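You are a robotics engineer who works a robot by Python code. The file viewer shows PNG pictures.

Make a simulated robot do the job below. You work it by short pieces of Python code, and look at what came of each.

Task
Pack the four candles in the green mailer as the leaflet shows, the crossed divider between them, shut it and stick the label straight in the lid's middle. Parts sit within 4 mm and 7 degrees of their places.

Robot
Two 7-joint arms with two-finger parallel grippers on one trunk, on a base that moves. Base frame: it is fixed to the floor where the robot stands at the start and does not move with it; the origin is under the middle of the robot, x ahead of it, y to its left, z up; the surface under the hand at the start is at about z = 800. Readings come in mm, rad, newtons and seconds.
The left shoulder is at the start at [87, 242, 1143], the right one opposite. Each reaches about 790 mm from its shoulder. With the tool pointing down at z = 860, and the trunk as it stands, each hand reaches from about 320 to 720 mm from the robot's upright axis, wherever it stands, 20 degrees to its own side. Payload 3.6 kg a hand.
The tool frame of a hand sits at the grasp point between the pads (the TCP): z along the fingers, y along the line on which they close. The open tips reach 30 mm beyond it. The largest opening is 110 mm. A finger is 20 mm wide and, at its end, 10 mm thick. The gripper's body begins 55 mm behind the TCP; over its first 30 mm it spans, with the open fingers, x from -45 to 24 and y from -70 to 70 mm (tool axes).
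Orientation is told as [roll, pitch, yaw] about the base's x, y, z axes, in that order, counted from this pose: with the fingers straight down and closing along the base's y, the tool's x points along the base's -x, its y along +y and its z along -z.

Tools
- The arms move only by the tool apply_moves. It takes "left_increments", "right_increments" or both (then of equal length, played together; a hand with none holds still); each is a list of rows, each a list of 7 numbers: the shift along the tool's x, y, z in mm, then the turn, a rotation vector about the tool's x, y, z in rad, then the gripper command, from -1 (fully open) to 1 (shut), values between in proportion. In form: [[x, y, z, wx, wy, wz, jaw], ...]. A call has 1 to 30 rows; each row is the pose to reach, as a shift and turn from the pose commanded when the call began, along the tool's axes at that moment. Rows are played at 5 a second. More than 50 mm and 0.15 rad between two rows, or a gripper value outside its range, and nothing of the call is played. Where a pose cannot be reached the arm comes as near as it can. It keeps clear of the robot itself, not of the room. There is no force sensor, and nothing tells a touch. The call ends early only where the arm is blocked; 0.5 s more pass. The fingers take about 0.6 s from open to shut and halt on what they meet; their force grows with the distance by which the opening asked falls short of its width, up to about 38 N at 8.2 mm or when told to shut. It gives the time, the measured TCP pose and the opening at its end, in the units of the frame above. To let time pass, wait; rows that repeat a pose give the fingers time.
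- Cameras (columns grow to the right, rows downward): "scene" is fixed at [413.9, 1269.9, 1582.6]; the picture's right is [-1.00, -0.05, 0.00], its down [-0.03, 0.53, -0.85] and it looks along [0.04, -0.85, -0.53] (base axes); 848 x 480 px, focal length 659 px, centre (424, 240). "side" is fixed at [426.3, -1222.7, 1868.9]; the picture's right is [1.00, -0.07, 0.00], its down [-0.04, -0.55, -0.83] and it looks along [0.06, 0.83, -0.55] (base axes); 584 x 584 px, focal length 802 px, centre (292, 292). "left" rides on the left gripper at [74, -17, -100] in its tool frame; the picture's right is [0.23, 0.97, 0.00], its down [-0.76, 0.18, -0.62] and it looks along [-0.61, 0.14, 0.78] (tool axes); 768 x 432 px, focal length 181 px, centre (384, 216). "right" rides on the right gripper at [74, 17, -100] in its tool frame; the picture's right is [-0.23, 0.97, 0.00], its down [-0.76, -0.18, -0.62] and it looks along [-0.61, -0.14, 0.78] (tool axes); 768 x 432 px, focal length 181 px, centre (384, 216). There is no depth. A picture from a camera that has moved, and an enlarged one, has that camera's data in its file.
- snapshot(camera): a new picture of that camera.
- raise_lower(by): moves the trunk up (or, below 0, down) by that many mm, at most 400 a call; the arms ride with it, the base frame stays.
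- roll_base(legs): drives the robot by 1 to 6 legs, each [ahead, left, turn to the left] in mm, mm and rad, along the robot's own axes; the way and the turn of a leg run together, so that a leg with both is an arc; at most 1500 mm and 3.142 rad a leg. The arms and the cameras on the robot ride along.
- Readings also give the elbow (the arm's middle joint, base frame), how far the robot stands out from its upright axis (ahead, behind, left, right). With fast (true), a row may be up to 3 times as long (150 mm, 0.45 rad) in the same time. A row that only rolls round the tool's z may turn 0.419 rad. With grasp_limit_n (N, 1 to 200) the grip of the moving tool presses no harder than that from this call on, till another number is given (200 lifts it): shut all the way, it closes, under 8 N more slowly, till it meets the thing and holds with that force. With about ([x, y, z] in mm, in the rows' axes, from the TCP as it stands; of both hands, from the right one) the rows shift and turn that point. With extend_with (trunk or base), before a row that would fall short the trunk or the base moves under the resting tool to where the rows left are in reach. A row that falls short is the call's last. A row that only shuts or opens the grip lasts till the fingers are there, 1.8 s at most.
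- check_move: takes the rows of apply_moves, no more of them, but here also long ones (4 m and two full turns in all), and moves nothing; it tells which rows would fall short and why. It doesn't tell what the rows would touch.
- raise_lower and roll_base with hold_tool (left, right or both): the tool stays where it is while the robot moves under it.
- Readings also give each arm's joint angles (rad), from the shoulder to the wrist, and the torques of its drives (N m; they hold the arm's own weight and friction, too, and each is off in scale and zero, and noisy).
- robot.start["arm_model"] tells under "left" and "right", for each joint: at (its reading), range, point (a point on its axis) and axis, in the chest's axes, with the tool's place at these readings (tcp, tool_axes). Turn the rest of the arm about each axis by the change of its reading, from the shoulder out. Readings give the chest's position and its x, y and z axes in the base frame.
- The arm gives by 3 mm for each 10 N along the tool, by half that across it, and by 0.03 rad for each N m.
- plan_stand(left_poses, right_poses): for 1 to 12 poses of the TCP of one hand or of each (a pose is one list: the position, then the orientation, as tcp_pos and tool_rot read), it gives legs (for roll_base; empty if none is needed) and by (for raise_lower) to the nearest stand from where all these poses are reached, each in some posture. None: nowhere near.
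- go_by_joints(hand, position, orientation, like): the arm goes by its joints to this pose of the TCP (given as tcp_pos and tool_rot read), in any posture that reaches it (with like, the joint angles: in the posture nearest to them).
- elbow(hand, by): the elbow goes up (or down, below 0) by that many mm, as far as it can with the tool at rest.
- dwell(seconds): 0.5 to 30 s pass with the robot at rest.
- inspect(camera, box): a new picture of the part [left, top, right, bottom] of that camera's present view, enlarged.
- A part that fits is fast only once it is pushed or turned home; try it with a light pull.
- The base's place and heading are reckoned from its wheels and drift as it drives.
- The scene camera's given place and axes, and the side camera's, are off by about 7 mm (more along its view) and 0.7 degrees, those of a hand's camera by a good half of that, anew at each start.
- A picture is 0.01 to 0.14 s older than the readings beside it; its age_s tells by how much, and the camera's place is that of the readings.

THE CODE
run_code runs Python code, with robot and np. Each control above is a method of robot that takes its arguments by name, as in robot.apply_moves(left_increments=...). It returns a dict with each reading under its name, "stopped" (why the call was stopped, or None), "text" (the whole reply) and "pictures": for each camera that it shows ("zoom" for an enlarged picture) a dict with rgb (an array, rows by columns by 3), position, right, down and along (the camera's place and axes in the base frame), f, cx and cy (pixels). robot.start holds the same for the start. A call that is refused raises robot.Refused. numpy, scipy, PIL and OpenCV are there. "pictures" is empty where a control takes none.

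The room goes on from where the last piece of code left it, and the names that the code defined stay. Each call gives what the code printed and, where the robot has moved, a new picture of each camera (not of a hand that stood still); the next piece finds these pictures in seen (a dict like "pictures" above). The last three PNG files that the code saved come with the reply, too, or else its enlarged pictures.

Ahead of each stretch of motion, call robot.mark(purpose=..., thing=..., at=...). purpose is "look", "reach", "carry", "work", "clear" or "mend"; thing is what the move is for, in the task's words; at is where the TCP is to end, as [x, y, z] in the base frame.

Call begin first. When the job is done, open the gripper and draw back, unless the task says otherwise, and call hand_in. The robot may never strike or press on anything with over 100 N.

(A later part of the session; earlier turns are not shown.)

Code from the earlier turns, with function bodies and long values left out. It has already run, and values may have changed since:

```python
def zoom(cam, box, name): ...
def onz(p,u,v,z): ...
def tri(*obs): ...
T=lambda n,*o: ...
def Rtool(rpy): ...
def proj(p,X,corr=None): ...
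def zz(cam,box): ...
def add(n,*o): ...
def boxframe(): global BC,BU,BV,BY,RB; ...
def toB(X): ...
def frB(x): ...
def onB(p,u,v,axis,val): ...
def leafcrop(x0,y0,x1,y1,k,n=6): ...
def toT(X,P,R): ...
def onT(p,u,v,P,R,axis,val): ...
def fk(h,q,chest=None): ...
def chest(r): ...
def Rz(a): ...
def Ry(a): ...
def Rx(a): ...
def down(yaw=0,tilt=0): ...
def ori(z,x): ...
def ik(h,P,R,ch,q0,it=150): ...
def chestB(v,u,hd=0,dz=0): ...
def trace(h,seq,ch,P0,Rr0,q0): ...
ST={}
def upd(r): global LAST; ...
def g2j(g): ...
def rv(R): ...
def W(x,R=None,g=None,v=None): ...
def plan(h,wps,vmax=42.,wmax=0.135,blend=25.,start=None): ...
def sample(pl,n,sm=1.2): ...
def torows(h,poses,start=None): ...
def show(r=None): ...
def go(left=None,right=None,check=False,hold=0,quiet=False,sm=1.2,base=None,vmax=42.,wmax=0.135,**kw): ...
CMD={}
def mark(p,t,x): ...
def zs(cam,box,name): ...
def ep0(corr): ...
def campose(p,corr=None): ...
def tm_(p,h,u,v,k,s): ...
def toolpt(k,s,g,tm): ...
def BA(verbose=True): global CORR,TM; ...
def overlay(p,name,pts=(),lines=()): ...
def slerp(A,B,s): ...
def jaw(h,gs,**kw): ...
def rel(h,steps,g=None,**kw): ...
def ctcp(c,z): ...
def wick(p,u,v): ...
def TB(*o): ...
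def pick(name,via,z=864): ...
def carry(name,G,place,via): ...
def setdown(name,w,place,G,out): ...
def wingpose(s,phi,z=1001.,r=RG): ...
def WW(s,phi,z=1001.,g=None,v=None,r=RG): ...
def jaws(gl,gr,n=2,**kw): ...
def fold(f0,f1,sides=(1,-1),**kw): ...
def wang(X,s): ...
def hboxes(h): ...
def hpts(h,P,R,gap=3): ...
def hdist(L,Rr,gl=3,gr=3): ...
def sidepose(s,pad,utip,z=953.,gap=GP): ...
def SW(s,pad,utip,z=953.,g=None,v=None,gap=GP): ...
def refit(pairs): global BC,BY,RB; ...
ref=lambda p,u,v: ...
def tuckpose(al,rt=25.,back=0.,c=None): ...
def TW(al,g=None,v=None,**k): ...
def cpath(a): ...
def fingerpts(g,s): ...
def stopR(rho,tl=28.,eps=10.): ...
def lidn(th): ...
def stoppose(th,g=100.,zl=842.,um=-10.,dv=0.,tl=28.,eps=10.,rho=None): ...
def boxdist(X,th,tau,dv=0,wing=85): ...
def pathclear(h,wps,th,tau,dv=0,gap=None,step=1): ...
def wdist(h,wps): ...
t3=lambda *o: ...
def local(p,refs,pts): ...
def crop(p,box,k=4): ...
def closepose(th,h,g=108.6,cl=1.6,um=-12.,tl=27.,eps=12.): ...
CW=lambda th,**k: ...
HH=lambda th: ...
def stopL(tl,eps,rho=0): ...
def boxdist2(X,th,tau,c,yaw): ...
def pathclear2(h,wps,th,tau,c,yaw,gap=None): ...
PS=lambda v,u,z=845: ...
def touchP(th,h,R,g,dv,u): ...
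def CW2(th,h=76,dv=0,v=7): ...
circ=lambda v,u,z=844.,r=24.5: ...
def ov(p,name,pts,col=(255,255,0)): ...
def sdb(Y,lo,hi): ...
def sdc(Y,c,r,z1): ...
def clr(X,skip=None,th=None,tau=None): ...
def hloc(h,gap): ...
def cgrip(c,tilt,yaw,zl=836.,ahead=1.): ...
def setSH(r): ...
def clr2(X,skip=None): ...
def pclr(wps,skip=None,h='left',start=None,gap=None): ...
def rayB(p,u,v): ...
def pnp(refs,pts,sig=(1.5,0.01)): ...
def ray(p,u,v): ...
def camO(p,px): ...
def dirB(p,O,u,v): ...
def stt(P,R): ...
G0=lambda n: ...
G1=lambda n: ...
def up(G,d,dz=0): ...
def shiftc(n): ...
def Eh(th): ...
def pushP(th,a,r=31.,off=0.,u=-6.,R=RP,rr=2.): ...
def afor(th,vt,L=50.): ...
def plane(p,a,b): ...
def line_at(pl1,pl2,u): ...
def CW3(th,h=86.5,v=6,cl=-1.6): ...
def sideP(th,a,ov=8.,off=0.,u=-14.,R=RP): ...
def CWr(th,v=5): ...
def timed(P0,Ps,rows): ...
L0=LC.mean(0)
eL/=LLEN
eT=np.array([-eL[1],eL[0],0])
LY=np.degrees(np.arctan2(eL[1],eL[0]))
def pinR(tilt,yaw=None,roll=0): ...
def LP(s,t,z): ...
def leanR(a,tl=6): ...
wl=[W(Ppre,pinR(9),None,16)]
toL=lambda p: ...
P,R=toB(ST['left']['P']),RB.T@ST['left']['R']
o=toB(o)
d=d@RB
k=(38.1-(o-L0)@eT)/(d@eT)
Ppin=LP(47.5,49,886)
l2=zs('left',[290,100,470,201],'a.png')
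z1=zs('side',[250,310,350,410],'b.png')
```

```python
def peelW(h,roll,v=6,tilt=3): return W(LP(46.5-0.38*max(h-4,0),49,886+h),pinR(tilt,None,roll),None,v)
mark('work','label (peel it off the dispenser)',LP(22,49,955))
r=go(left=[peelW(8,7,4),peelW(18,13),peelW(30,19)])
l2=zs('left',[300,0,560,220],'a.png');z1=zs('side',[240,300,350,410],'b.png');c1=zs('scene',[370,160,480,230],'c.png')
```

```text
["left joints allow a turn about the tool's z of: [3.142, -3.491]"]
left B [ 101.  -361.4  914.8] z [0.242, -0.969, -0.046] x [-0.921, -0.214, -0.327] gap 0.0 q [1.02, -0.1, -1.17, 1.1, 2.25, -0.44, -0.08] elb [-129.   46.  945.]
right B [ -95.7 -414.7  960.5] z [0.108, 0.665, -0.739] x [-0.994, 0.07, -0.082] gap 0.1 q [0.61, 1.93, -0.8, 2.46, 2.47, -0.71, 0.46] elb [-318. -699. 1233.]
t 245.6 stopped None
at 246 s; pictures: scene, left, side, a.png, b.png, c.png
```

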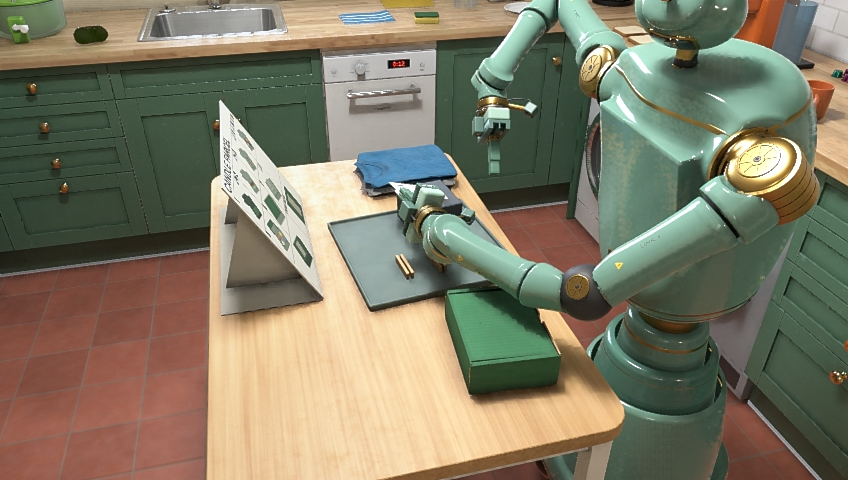

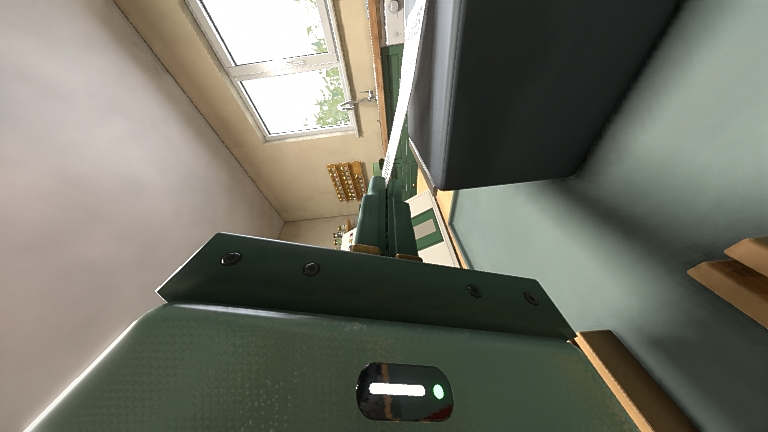

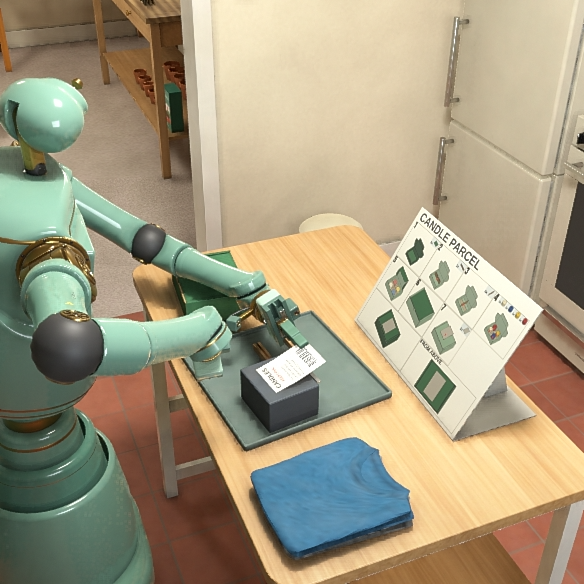

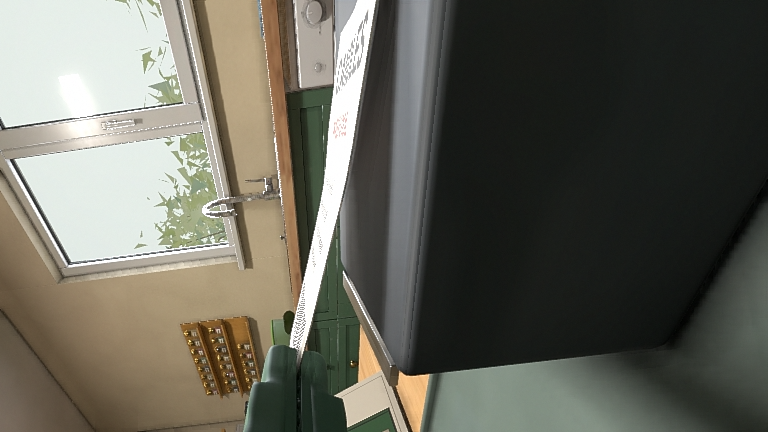

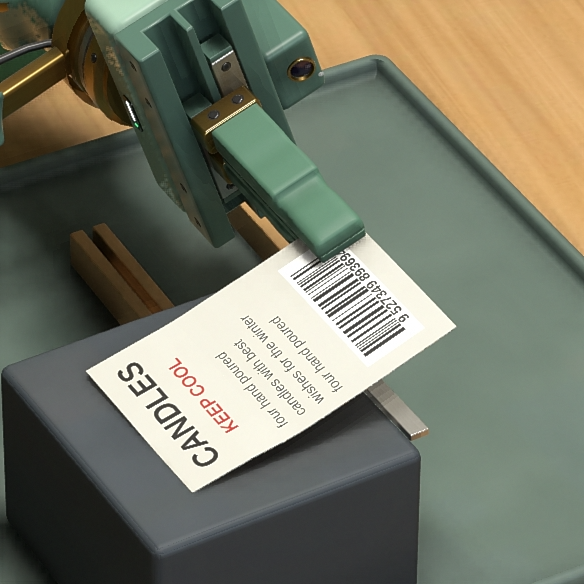

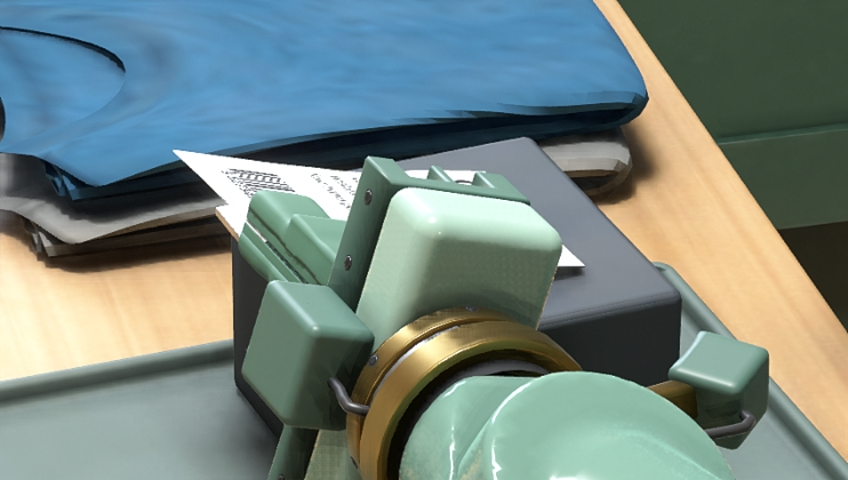

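```python
for px in((86,371),(193,492)): print(toL(onB(z1,*px,2,883.5)))
print('far corner',toL(TB((z1,456,326),(c1,173,150))[0]),'title near',toL(TB((z1,86,371),(c1,584,266))[0]))
print('plate',toL(onB(z1,429,430,2,883)))
c2=zs('scene',[440,280,580,400],'a.png')
```

```text
[-59.3  38.7 883.5]
[-57.9 -39.3 883.5]
far corner [ 51.5 -36.6 913.2] title near [-60.1  36.8 885.2]
plate [ 32.4 -50.6 883. ]
at 246 s; pictures: a.png
```

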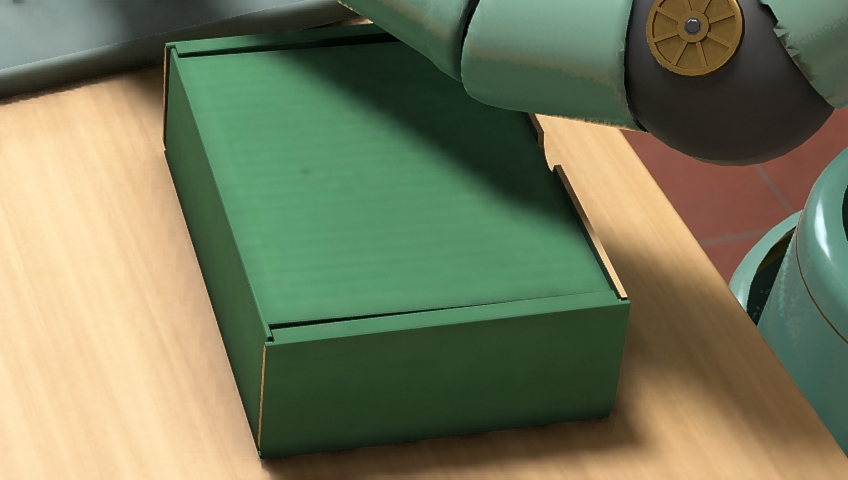

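```python
Rh=pinR(2,0,4)
wl=[peelW(60,20,14),W(LP(22,70,978),pinR(3,LY-1,10),None,20),W((55,-60,978),pinR(2,4,5),None,34),W((46,45,955),Rh,None,28),W((46,49,930),Rh,None,12)]
mark('carry','label',(46,49,930))
go(left=wl,check=True)
r=go(left=wl)
l2=zs('left',[300,0,560,220],'a.png');z1=zs('side',[160,215,270,325],'b.png');c1=zs('scene',[430,250,590,400],'c.png')
```

```text
20 rows: every row is in reach
["left joints allow a turn about the tool's z of: [4.538, -2.443]"]
left B [ 46.2  49.6 931. ] z [0.001, -0.999, -0.038] x [-0.997, 0.002, -0.074] gap 0.0 q [0.66, 0.64, -0.43, 1.46, 2.77, -1.67, 0.56] elb [-241.  267.  928.]
right B [ -95.7 -414.5  960.6] z [0.108, 0.665, -0.739] x [-0.994, 0.07, -0.082] gap 0.1 q [0.61, 1.93, -0.8, 2.46, 2.47, -0.71, 0.46] elb [-318. -699. 1233.]
t 249.9 stopped None
at 250 s; pictures: scene, left, side, a.png, b.png, c.png
```

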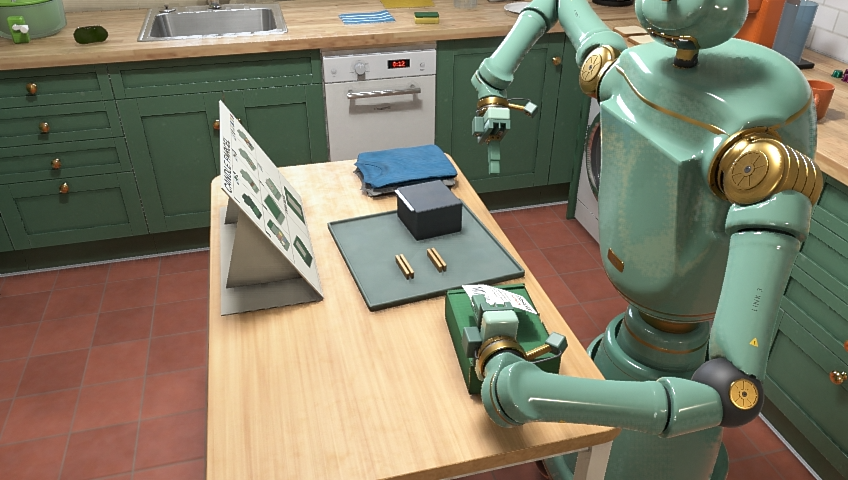

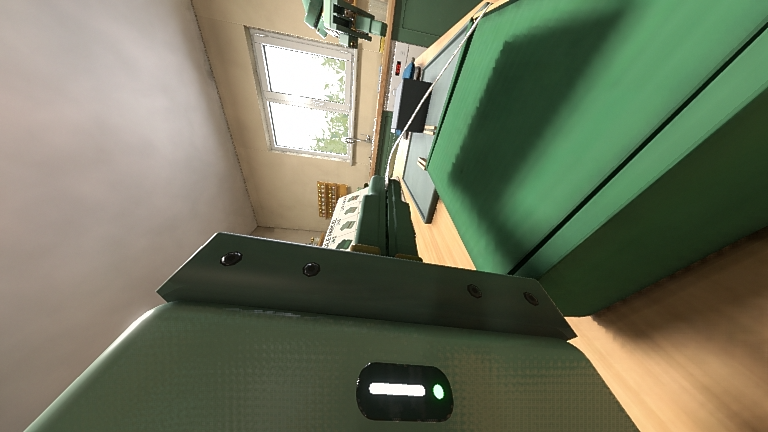

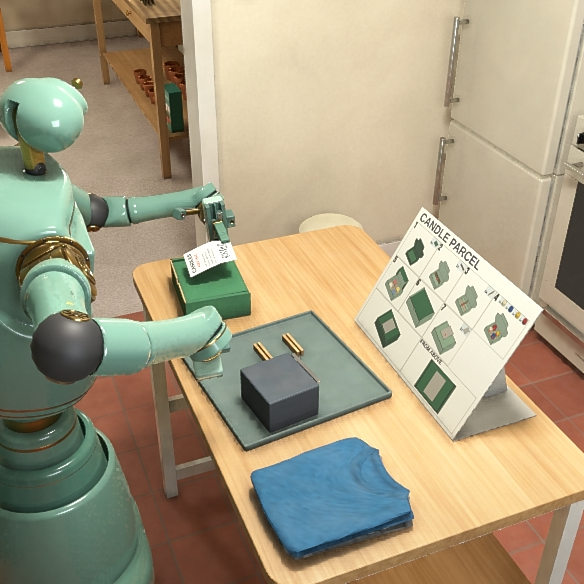

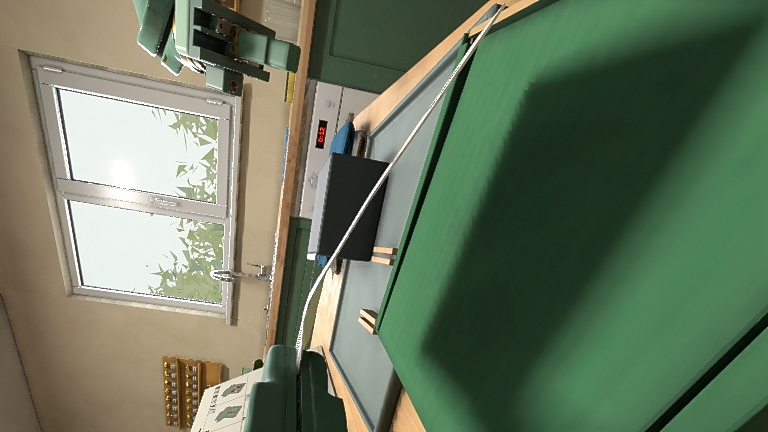

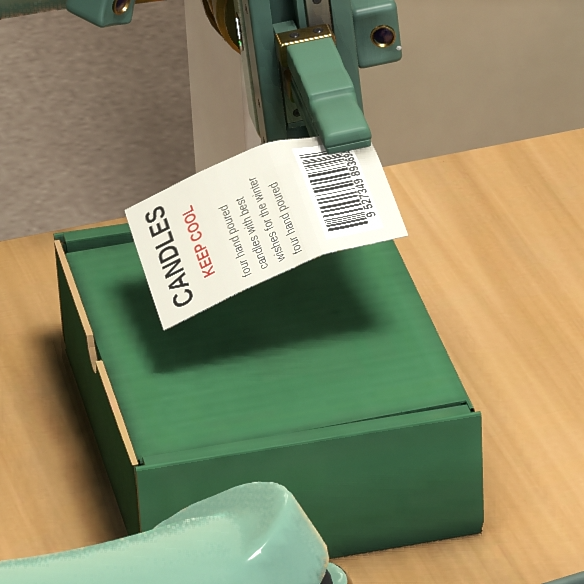

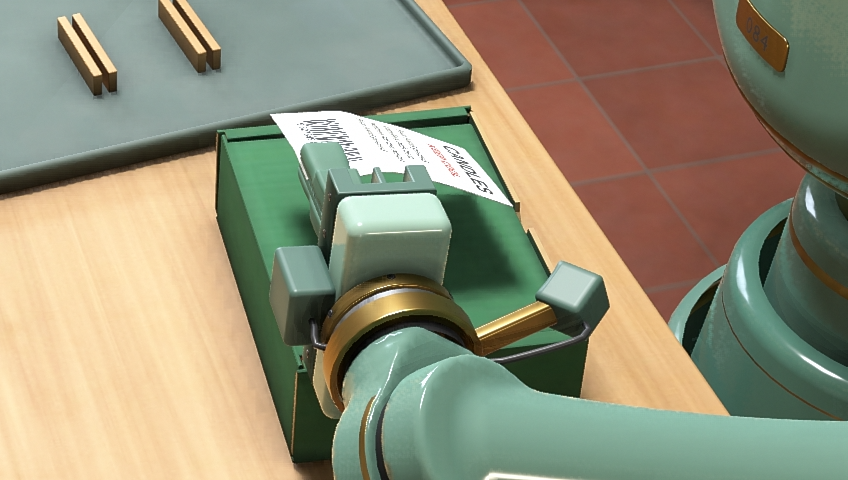

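```python
tl_,tr_,br_=TB((z1,125,210),(c1,514,205)),TB((z1,165,330),(c1,471,152)),TB((z1,408,235),(c1,271,114));print(tl_,tr_,br_)
print('bl',onB(z1,371,143,2,br_[0][2]+2.8))
print('box FR',TB((z1,136,467),(c1,471,107)),'BR',TB((z1,481,412),(c1,217,131)),'FL',ref(z1,55,234),'BL',ref(c1,296,375))
print('lid corners R',TB((z1,466,402),(c1,228,141)))
for px in((330,253),(300,262),(270,279),(220,302)): print(onB(z1,*px,1,(tr_[0][1]+br_[0][1])/2))
z2=zs('side',[165,250,215,300],'a.png');c2=zs('scene',[490,270,550,320],'b.png')
```

```text
([-50.5, 41.4, 904.6], [0.3, 0.3]) ([-49.4, -29.1, 885.1], [1.9, 1.9]) ([58.7, -36.8, 918.3], [0.2, 0.2])
bl [ 61.   40.1 921.1]
box FR ([-74.4, -97.3, 863.0], [0.1, 0.1]) BR ([74.0, -98.5, 863.4], [0.1, 0.1]) FL [-74.4  98.9 863.2] BL [ 74.8 100.8 863.2]
lid corners R ([69.8, -88.7, 863.1], [0.0, 0.0])
[ 25.2 -33.  912.8]
[ 12.  -33.  910.6]
[ -1.4 -33.  904.4]
[-23.6 -33.  896.7]
at 250 s; pictures: a.png, b.png
```

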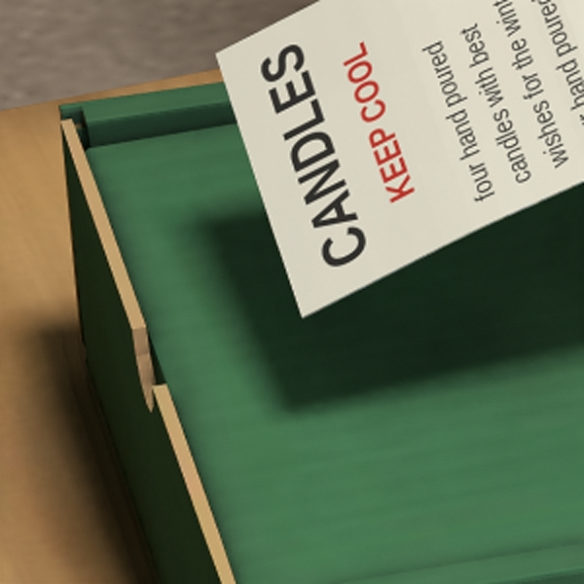

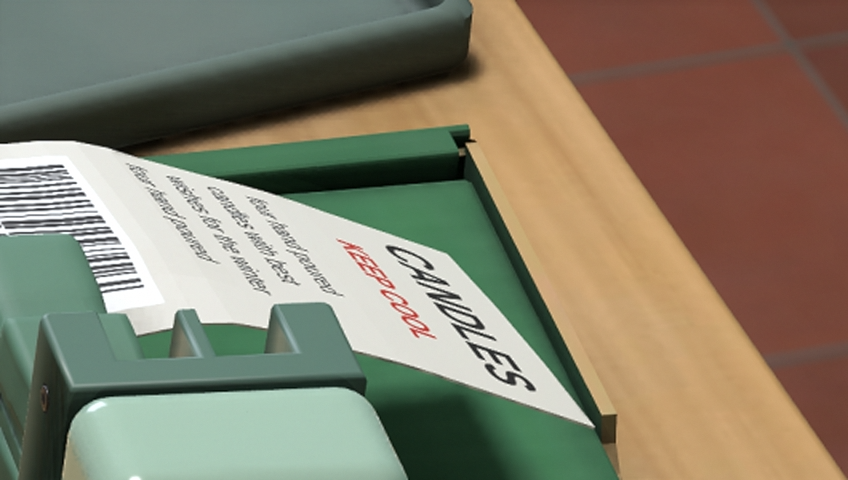

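```python
tl_,tr_=TB((z2,216,53),(c2,595,428)),TB((z2,303,317),(c2,448,252));print(tl_,tr_,np.linalg.norm(np.subtract(tl_[0],tr_[0])))
print('lid front R corner',onB(c2,468,180,1,-88),'lid front L corner',onB(z2,88,150,1,88))
z3=zs('side',[205,232,245,272],'a.png');c3=zs('scene',[472,275,512,305],'b.png')
```

```text
([-50.1, 42.1, 904.2], [0.1, 0.1]) ([-48.2, -31.6, 886.2], [0.0, 0.0]) 75.89005204900047
lid front R corner [-71.7 -88.  858. ] lid front L corner [-71.4  88.  858.5]
at 250 s; pictures: a.png, b.png
```

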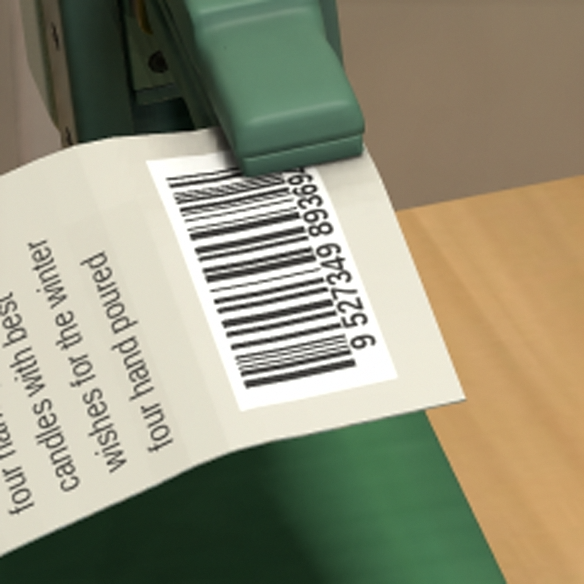

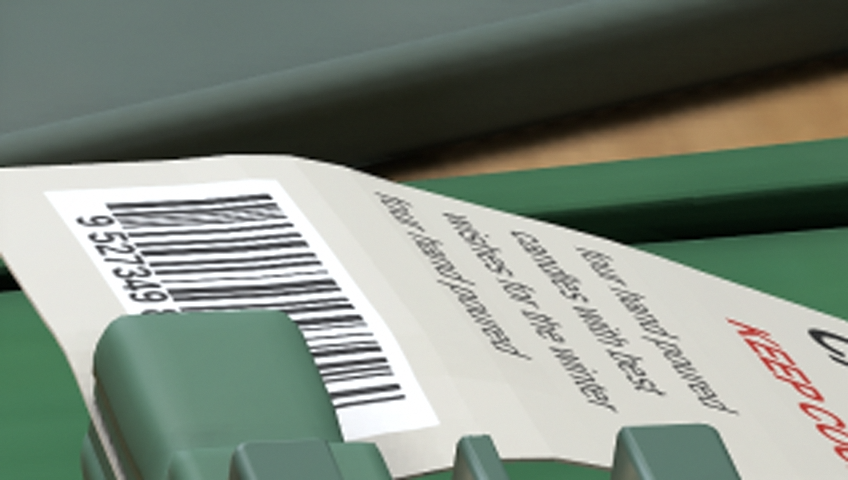

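```python
R1_=pinR(3,0,-9);P1=np.array([41.5,47.3,895.])
X=hpts('left',P1,R1_,.3);print(boxdist(X,92,90))
mark('carry','label',(44,48.5,880))
r=go(left=[W((43,48,915),pinR(2.5,0,-6),None,9),W(P1,R1_,None,6)],hold=1)
z1=zs('side',[165,230,255,320],'b.png');c1=zs('scene',[440,270,570,370],'c.png');l2=zs('left',[340,0,560,220],'a.png')
```

```text
{'body': np.float64(5.9), 'lid': np.float64(15.0), 'wings': np.float64(11.2), 'tuck': np.float64(79.7), 'minz': np.float64(833.0)}
["left joints allow a turn about the tool's z of: [4.538, -2.443]"]
left B [ 41.6  46.1 895. ] z [-0.007, -0.999, -0.05] x [-0.988, -0.001, 0.156] gap 0.0 q [0.64, 0.61, -0.44, 1.39, 2.75, -1.7, 0.72] elb [-243.  261.  919.]
right B [ -95.7 -414.5  960.6] z [0.107, 0.665, -0.739] x [-0.994, 0.069, -0.082] gap 0.1 q [0.61, 1.93, -0.8, 2.46, 2.47, -0.71, 0.46] elb [-318. -699. 1233.]
t 251.6 stopped None
at 252 s; pictures: scene, left, side, b.png, c.png, a.png
```

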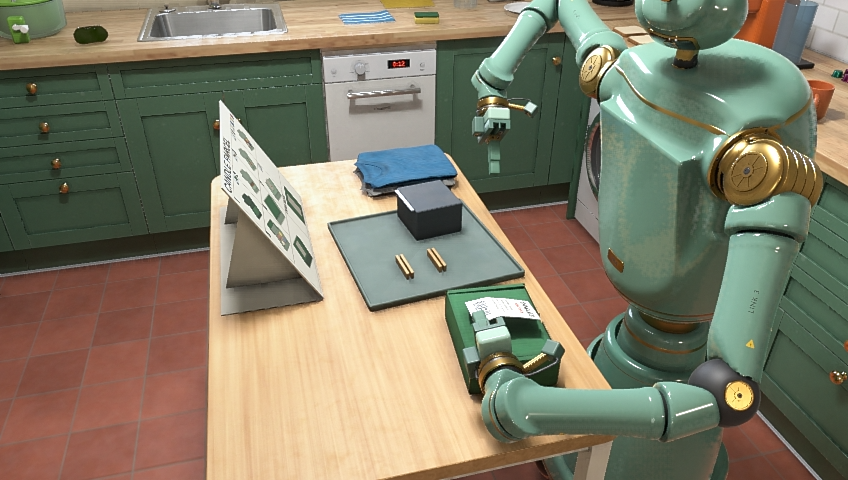

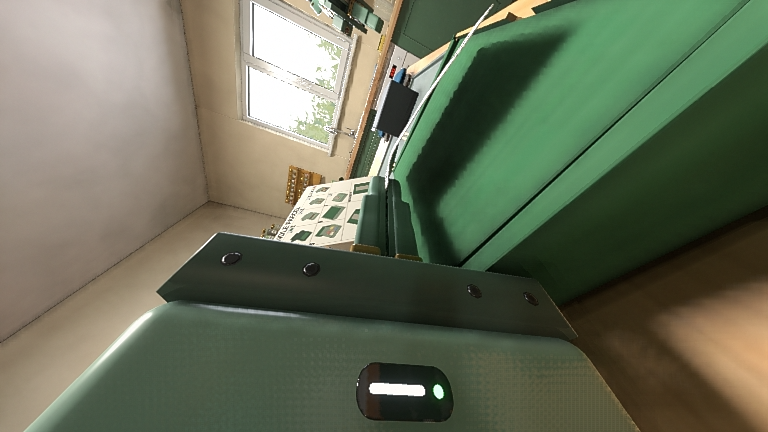

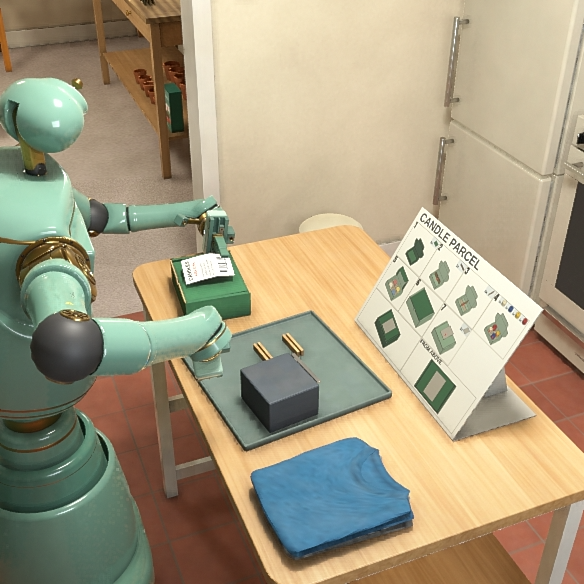

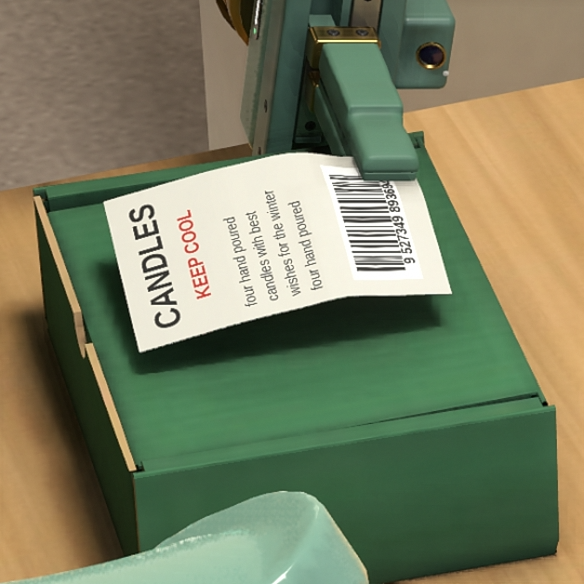

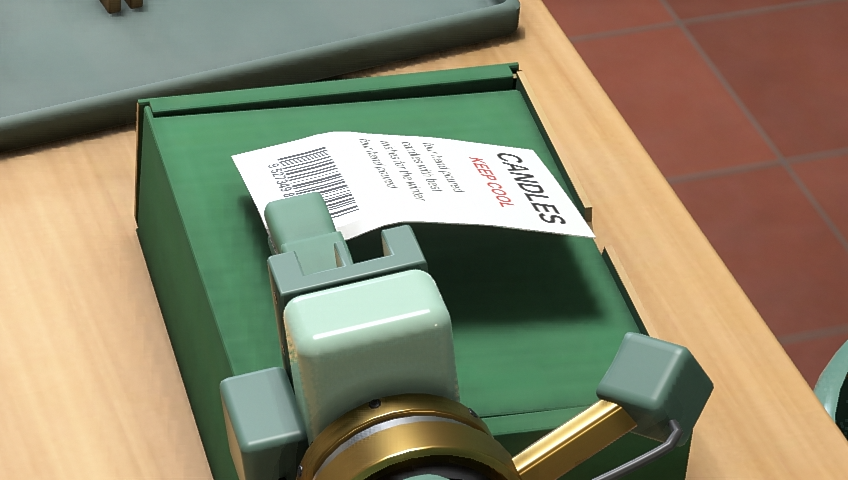

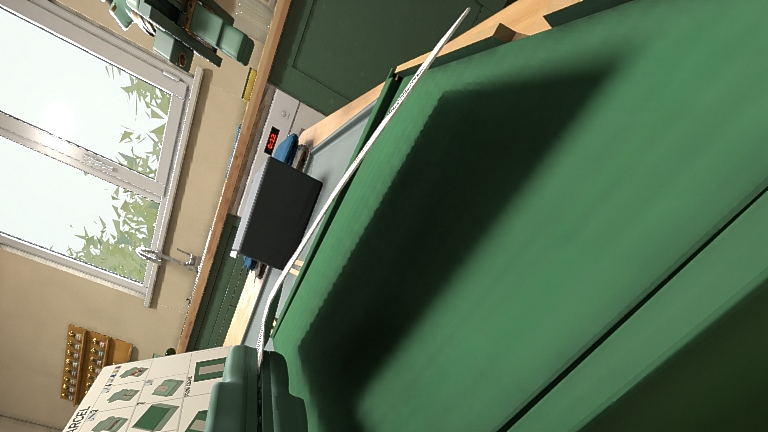

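```python
print('title L',TB((z1,103,202),(c1,595,237)),'title R',TB((z1,140,352),(c1,531,149)),'bar R',TB((z1,452,293),(c1,231,156)))
print('FR',TB((z1,134,474),(c1,518,64)),'BR',TB((z1,555,406),(c1,137,100)),'FL',ref(z1,34,188),'BL',ref(z1,423,132))
```

```text
title L ([-57.9, 38.0, 889.9], [0.3, 0.3]) title R ([-59.7, -35.5, 871.4], [0.3, 0.3]) bar R ([51.7, -40.3, 878.8], [0.1, 0.1])
FR ([-74.4, -97.6, 863.0], [0.1, 0.1]) BR ([74.0, -98.6, 863.5], [0.3, 0.3]) FL [-74.6  99.5 863.2] BL [ 73.5  98.5 863.2]
at 252 s; pictures: none, as the robot has not moved
```

```python
seq=[((42.1,46.3,891.5),pinR(4.4,.8,-5)),((43.2,47.6,885.5),pinR(7,.4,2)),((43.9,48.7,880.8),pinR(9,0,7))]
for P,R in seq:
    X=hpts('left',np.array(P),R,.3);Xw=X[X[:,1]>88];print(boxdist(Xw,92,90)['body'],boxdist(X,92,90)['lid'])
r=go(left=[W(P,R,None,2.2) for P,R in seq],wmax=.06,hold=1)
z1=zs('side',[165,230,255,320],'b.png');c1=zs('scene',[440,270,570,370],'c.png');l2=zs('left',[340,0,560,220],'a.png')
```

```text
5.6 12.1
7.8 7.2
7.8 1.6
["left joints allow a turn about the tool's z of: [4.363, -2.793]"]
left B [ 43.8  48.4 881.5] z [0.021, -0.988, -0.156] x [-0.993, -0.002, -0.116] gap 0.0 q [0.62, 0.6, -0.39, 1.42, 2.61, -1.71, 0.5] elb [-247.  258.  914.]
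right B [ -95.7 -414.5  960.5] z [0.108, 0.665, -0.739] x [-0.994, 0.07, -0.082] gap 0.1 q [0.61, 1.93, -0.8, 2.46, 2.47, -0.71, 0.46] elb [-318. -699. 1233.]
t 253.5 stopped None
at 254 s; pictures: scene, left, side, b.png, c.png, a.png
```

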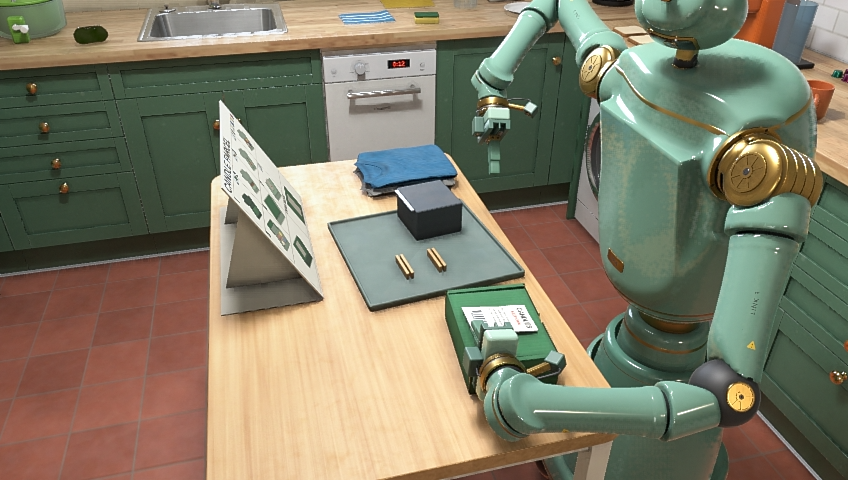

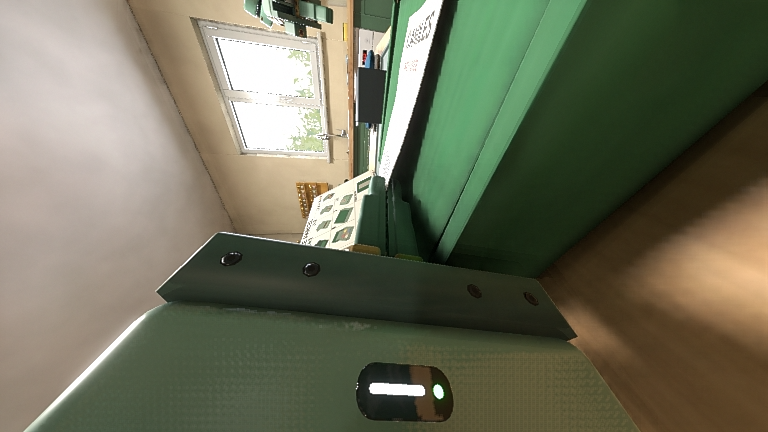

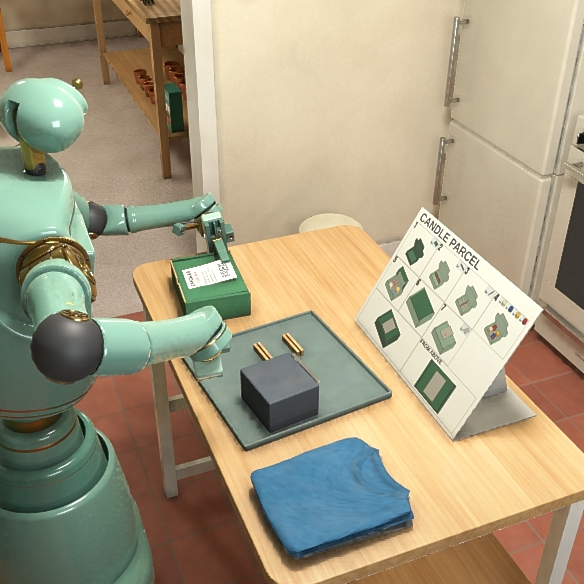

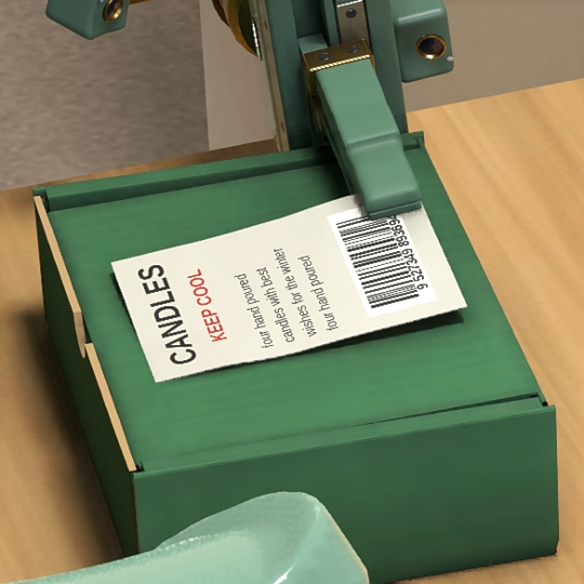

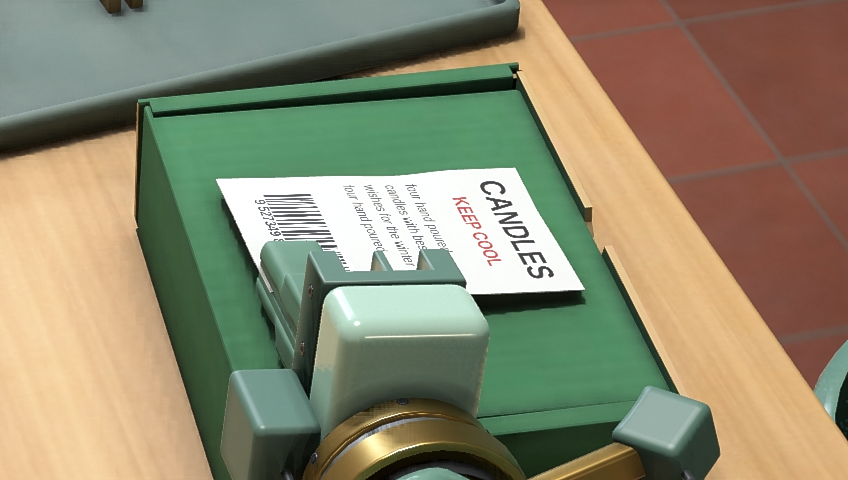

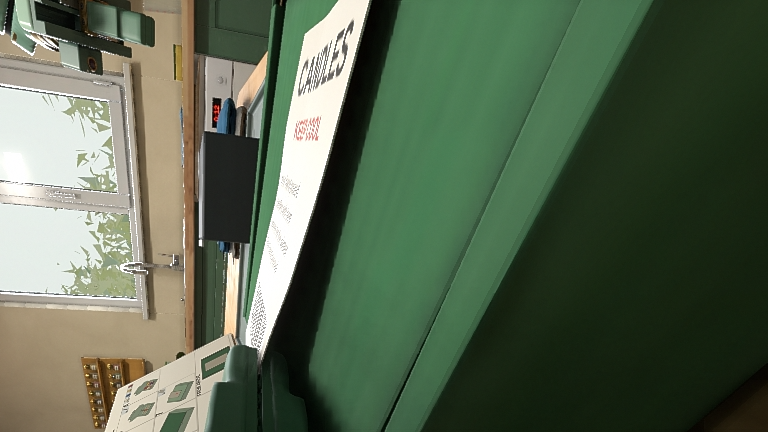

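```python
A_=dict(tL=TB((z1,111,262),(c1,585,290)),tR=TB((z1,156,382),(c1,515,168)),bR=TB((z1,467,306),(c1,216,179)));print(A_)
print('bL',onB(z1,419,200,2,878))
```

```text
{'tL': ([-57.1, 36.6, 865.2], [0.2, 0.2]), 'tR': ([-55.6, -39.1, 860.3], [0.2, 0.2]), 'bR': ([57.4, -37.9, 870.9], [0.1, 0.1])}
bL [ 55.4  26.5 878. ]
at 254 s; pictures: none, as the robot has not moved
```

```python
RPR=down(0,2);zl=lambda v:860.8+0.035*v+0.8
PZ=lambda v,u,d:np.array([v-1.,u,zl(v)+30-d])
wr=[W((-75,-250,955),slerp(leanR(42),RPR,.55)),W(PZ(-42,-45,-28),RPR),W(PZ(-42,-22,-7),RPR,None,16),W(PZ(-42,-22,3),RPR,None,4)]
Lp=(toB(ST['left']['P']),RB.T@ST['left']['R'])
print([float(hdist(Lp,(PZ(*a),RPR),.3,.3)) for a in((-42,22,3),(0,-15,3),(0,20,3))]);wdist('right',wr)
mark('work','label (press it onto the lid)',PZ(-42,-22,3))
go(right=wr,check=True)
r=go(right=wr,hold=1);print(ST['right']['tau'],PZ(-42,-22,3))
z1=zs('side',[165,230,255,320],'b.png');c1=zs('scene',[440,270,570,370],'c.png');l2=zs('left',[340,0,560,220],'a.png')
```

```text
[34.4, 28.5, 12.4]
[247, 232, 229, 241, 264, 295, 332, 372, 415, 450, 464, 471, 473, 473, 473]
15 rows: right hand would fall short: row 2, 3, 4, 5, 6, 7, 8 (row 2: joint 4 at its end (1 is at the shoulder); short by 26.0 mm and 0.07 rad; another posture of the arm reaches the last pose; with extend_with the robot looks for a place from which the rows are in reach)
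['right hand out of reach, approached as far as the arm can: row 2 (row 2: joint 4 at its end (1 is at the shoulder); short by 26.0 mm and 0.07 rad)', "right joints allow a turn about the tool's z of: [2.967, -4.014]"]
left B [ 43.7  48.2 881.8] z [0.018, -0.987, -0.162] x [-0.993, 0.001, -0.116] gap 0.0 q [0.62, 0.6, -0.39, 1.42, 2.6, -1.71, 0.51] elb [-246.  260.  912.]
right B [ -90.3 -384.8  958.3] z [0.091, 0.611, -0.786] x [-0.996, 0.054, -0.073] gap 0.1 q [0.37, 1.83, -0.46, 2.51, 2.18, -0.76, 0.88] elb [-288. -706. 1211.]
t 254.4 stopped None
[5.3 9.5 5.8 1.4 0.3 0.4 0.1] [-43.  -22.  887.1]
at 254 s; pictures: scene, right, side, b.png, c.png, a.png
```

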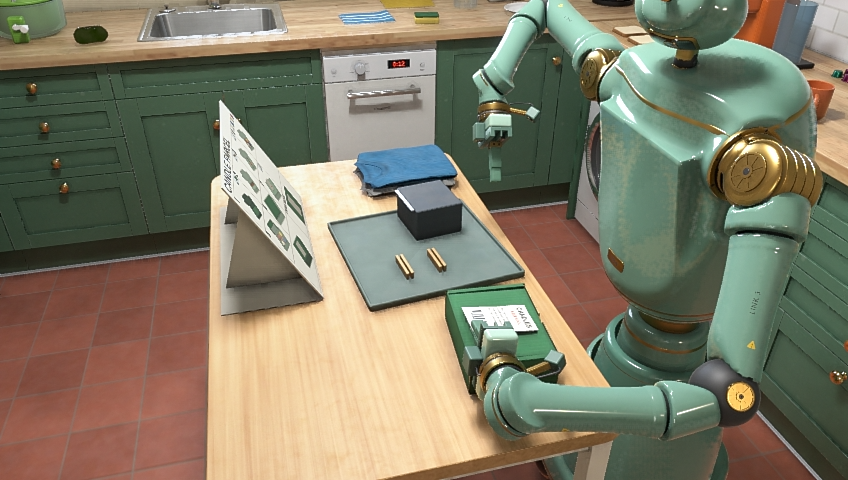

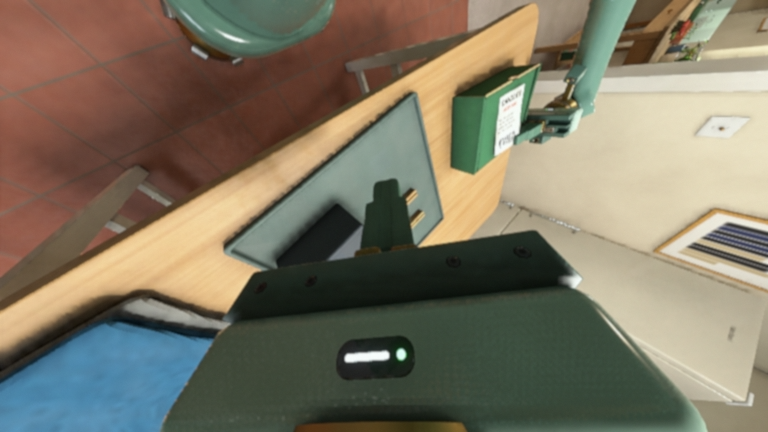

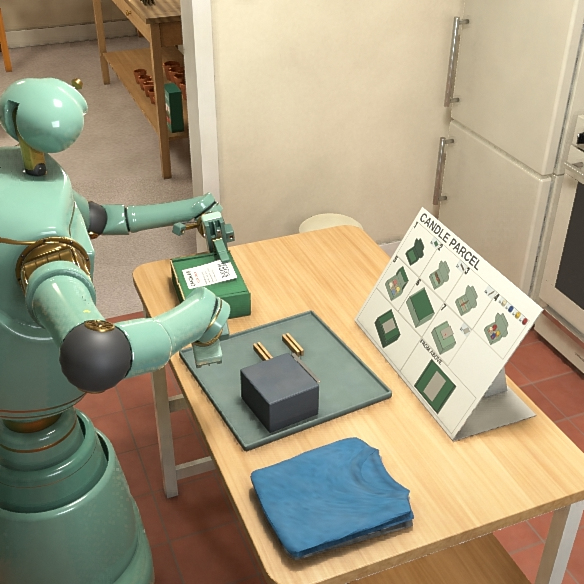

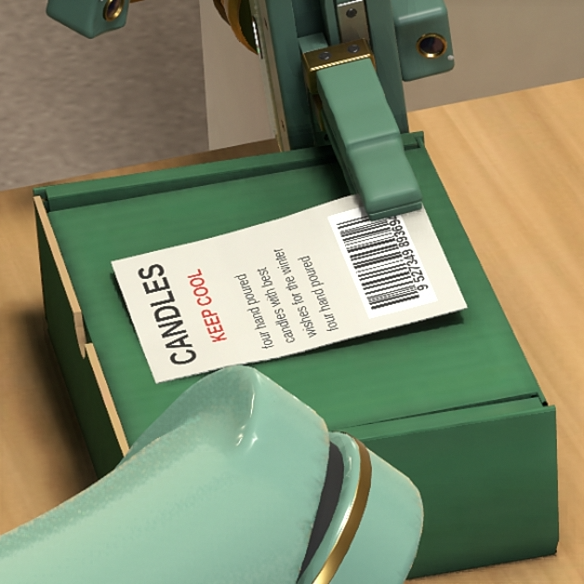

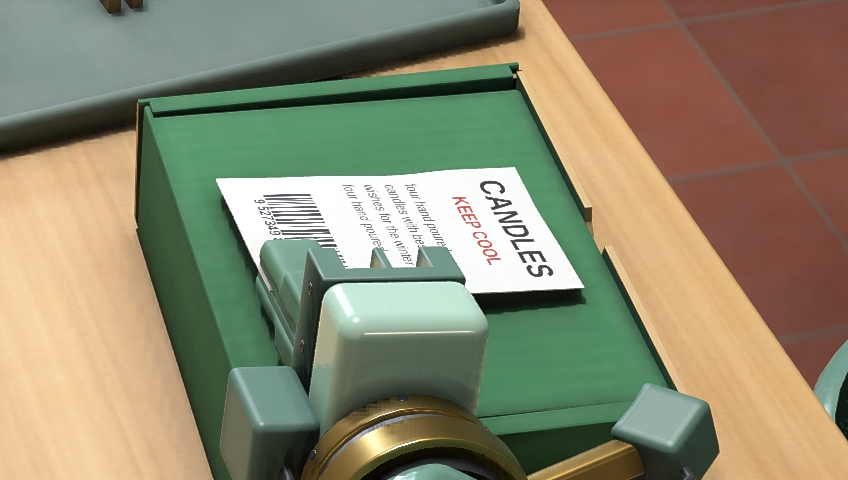

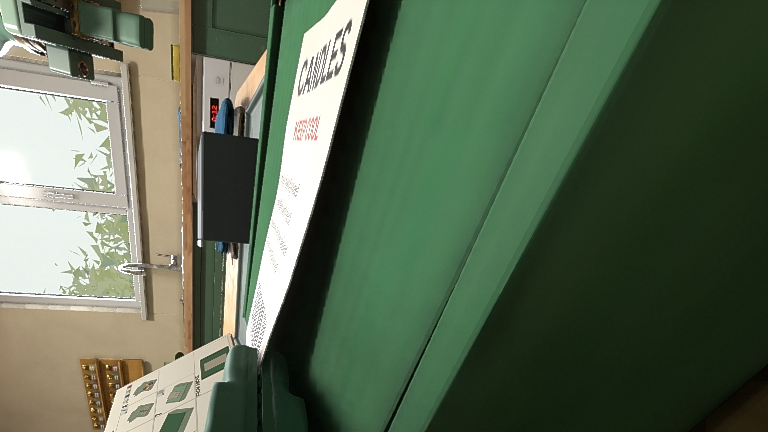

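```python
Rn=RB.T@ST['right']['R']
wr=[W((-52,-350,955),slerp(Rn,RPR,.1)),W((-45,-200,950),slerp(Rn,RPR,.6)),W(PZ(-42,-45,-28),RPR),W(PZ(-42,-22,-7),RPR,None,16),W(PZ(-42,-22,3),RPR,None,4)]
wdist('right',wr);c=go(right=wr,check=True)
if 'every row' in c['text']:
    mark('work','label (press it onto the lid)',PZ(-42,-22,3))
    r=go(right=wr,hold=1);print(ST['right']['tau'],PZ(-42,-22,3))
    z1=zs('side',[165,230,255,320],'b.png');c1=zs('scene',[440,270,570,370],'c.png');l2=zs('left',[340,0,560,220],'a.png')
```

```text
[250, 262, 264, 272, 292, 318, 349, 385, 424, 453, 465, 472, 473, 473, 473]
15 rows: every row is in reach
["right joints allow a turn about the tool's z of: [0.698, -5.585]"]
left B [ 43.8  48.7 881.7] z [0.018, -0.987, -0.162] x [-0.993, 0.001, -0.116] gap 0.0 q [0.62, 0.6, -0.39, 1.42, 2.61, -1.71, 0.5] elb [-249.  259.  913.]
right B [-41.8 -21.3 890.5] z [0.04, -0.002, -0.999] x [-0.999, 0.005, -0.04] gap 0.1 q [1.4, -0.12, -1.42, 1.53, 1.93, -2.18, 2.44] elb [ -41. -309. 1041.]
t 257.9 stopped None
[ 9.3 -5.   4.   2.9  0.3  0.6  0.1] [-43.  -22.  887.1]
at 258 s; pictures: scene, right, side, b.png, c.png, a.png
```

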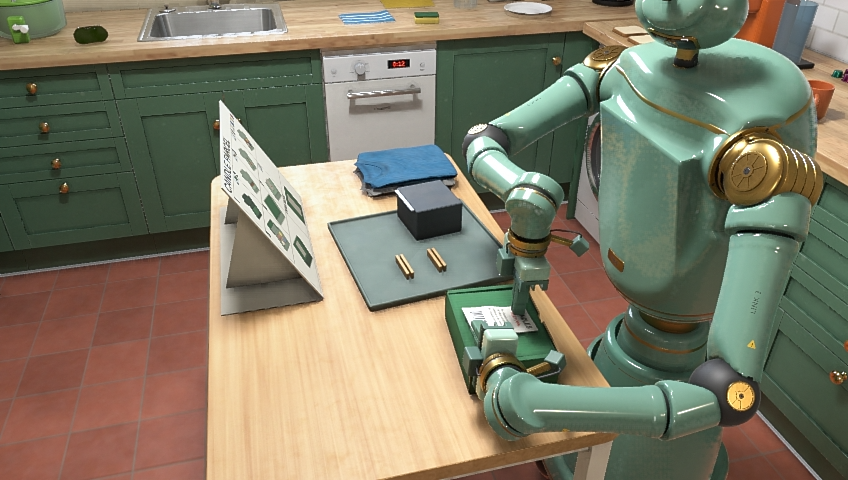

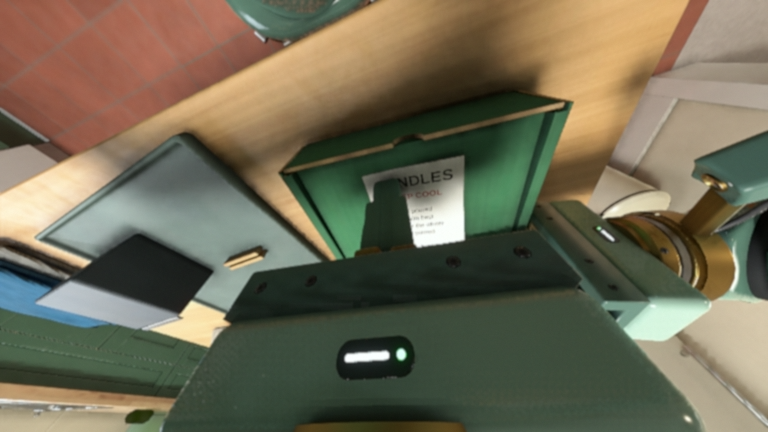

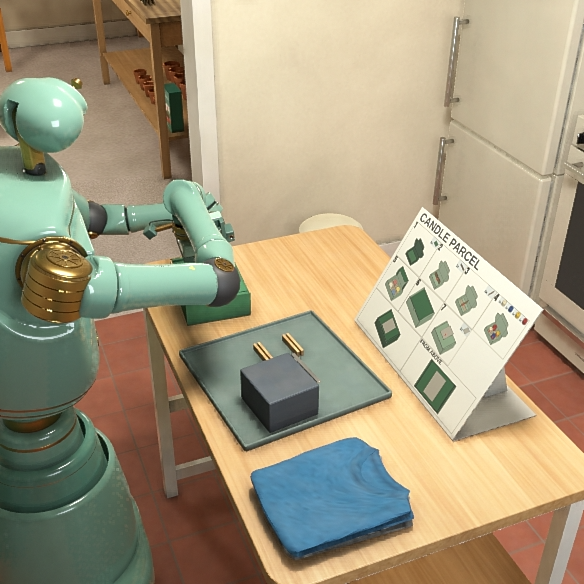

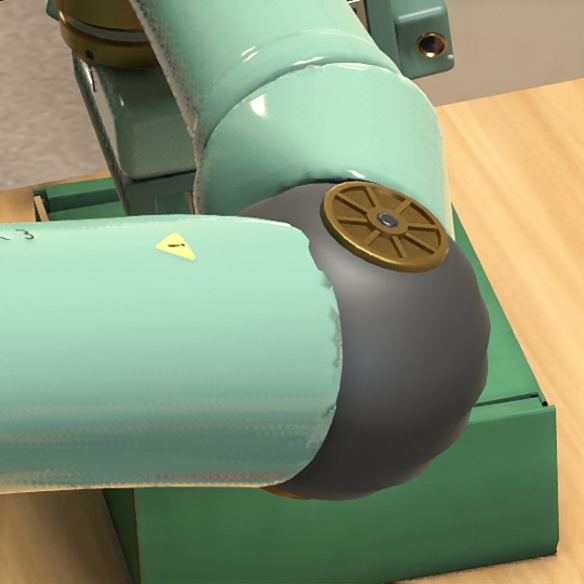

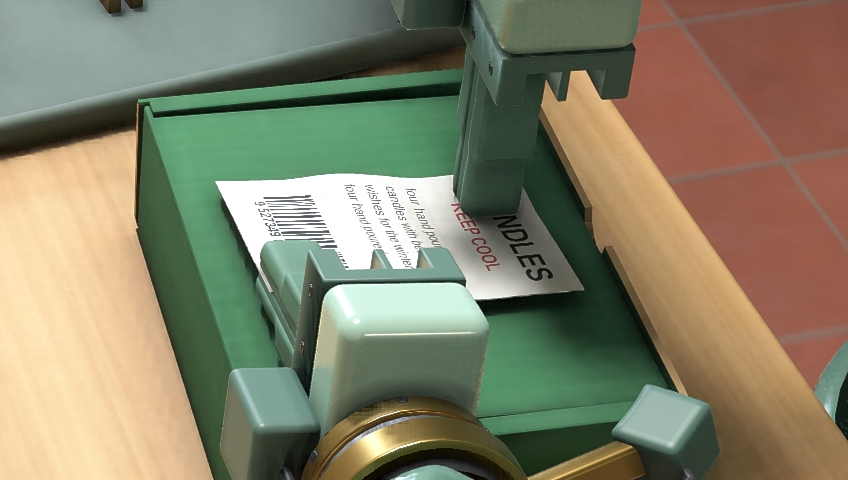

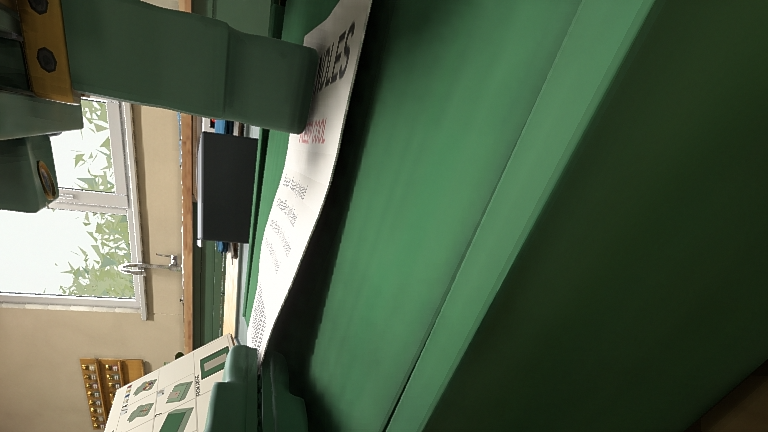

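```python
wr=[W(PZ(-42,-20,-9),RPR,None,8),W(PZ(-42,20,-12),RPR,None,20),W(PZ(-42,22,3),RPR,None,6)]
mark('work','label (press it onto the lid)',PZ(-42,22,3))
r=go(right=wr,hold=1,base={'right':CMD['right']},quiet=True)
c0=zs('scene',[440,270,570,370],'b.png')
Pl,Rl=np.array([43.9,48.7,880.8]),pinR(9,0,7)
mark('clear','label',(44,80,888))
r=go(left=[W(Pl-3.5*Rl[:,1],Rl,8,3),W(Pl-4*Rl[:,1]-12*Rl[:,2],Rl,None,6),W(Pl-4*Rl[:,1]-34*Rl[:,2],Rl,None,9)],hold=2)
c1=zs('scene',[440,270,570,370],'c.png');l2=zs('left',[340,0,560,220],'a.png')
```

```text
["right joints allow a turn about the tool's z of: [0.698, -5.411]"]
["left joints allow a turn about the tool's z of: [4.363, -2.618]"]
left B [ 43.8  80.6 890.4] z [0.02, -0.988, -0.152] x [-0.993, -0.001, -0.122] gap 8.0 q [0.63, 0.65, -0.37, 1.38, 2.7, -1.78, 0.5] elb [-253.  274.  925.]
right B [-40.3  22.2 890.7] z [0.038, -0.005, -0.999] x [-0.999, 0.005, -0.038] gap 0.1 q [1.4, -0.28, -1.4, 1.32, 1.88, -2.16, 2.37] elb [ -61. -264. 1042.]
t 261.8 stopped None
at 262 s; pictures: scene, right, left, side, b.png, c.png, a.png
```

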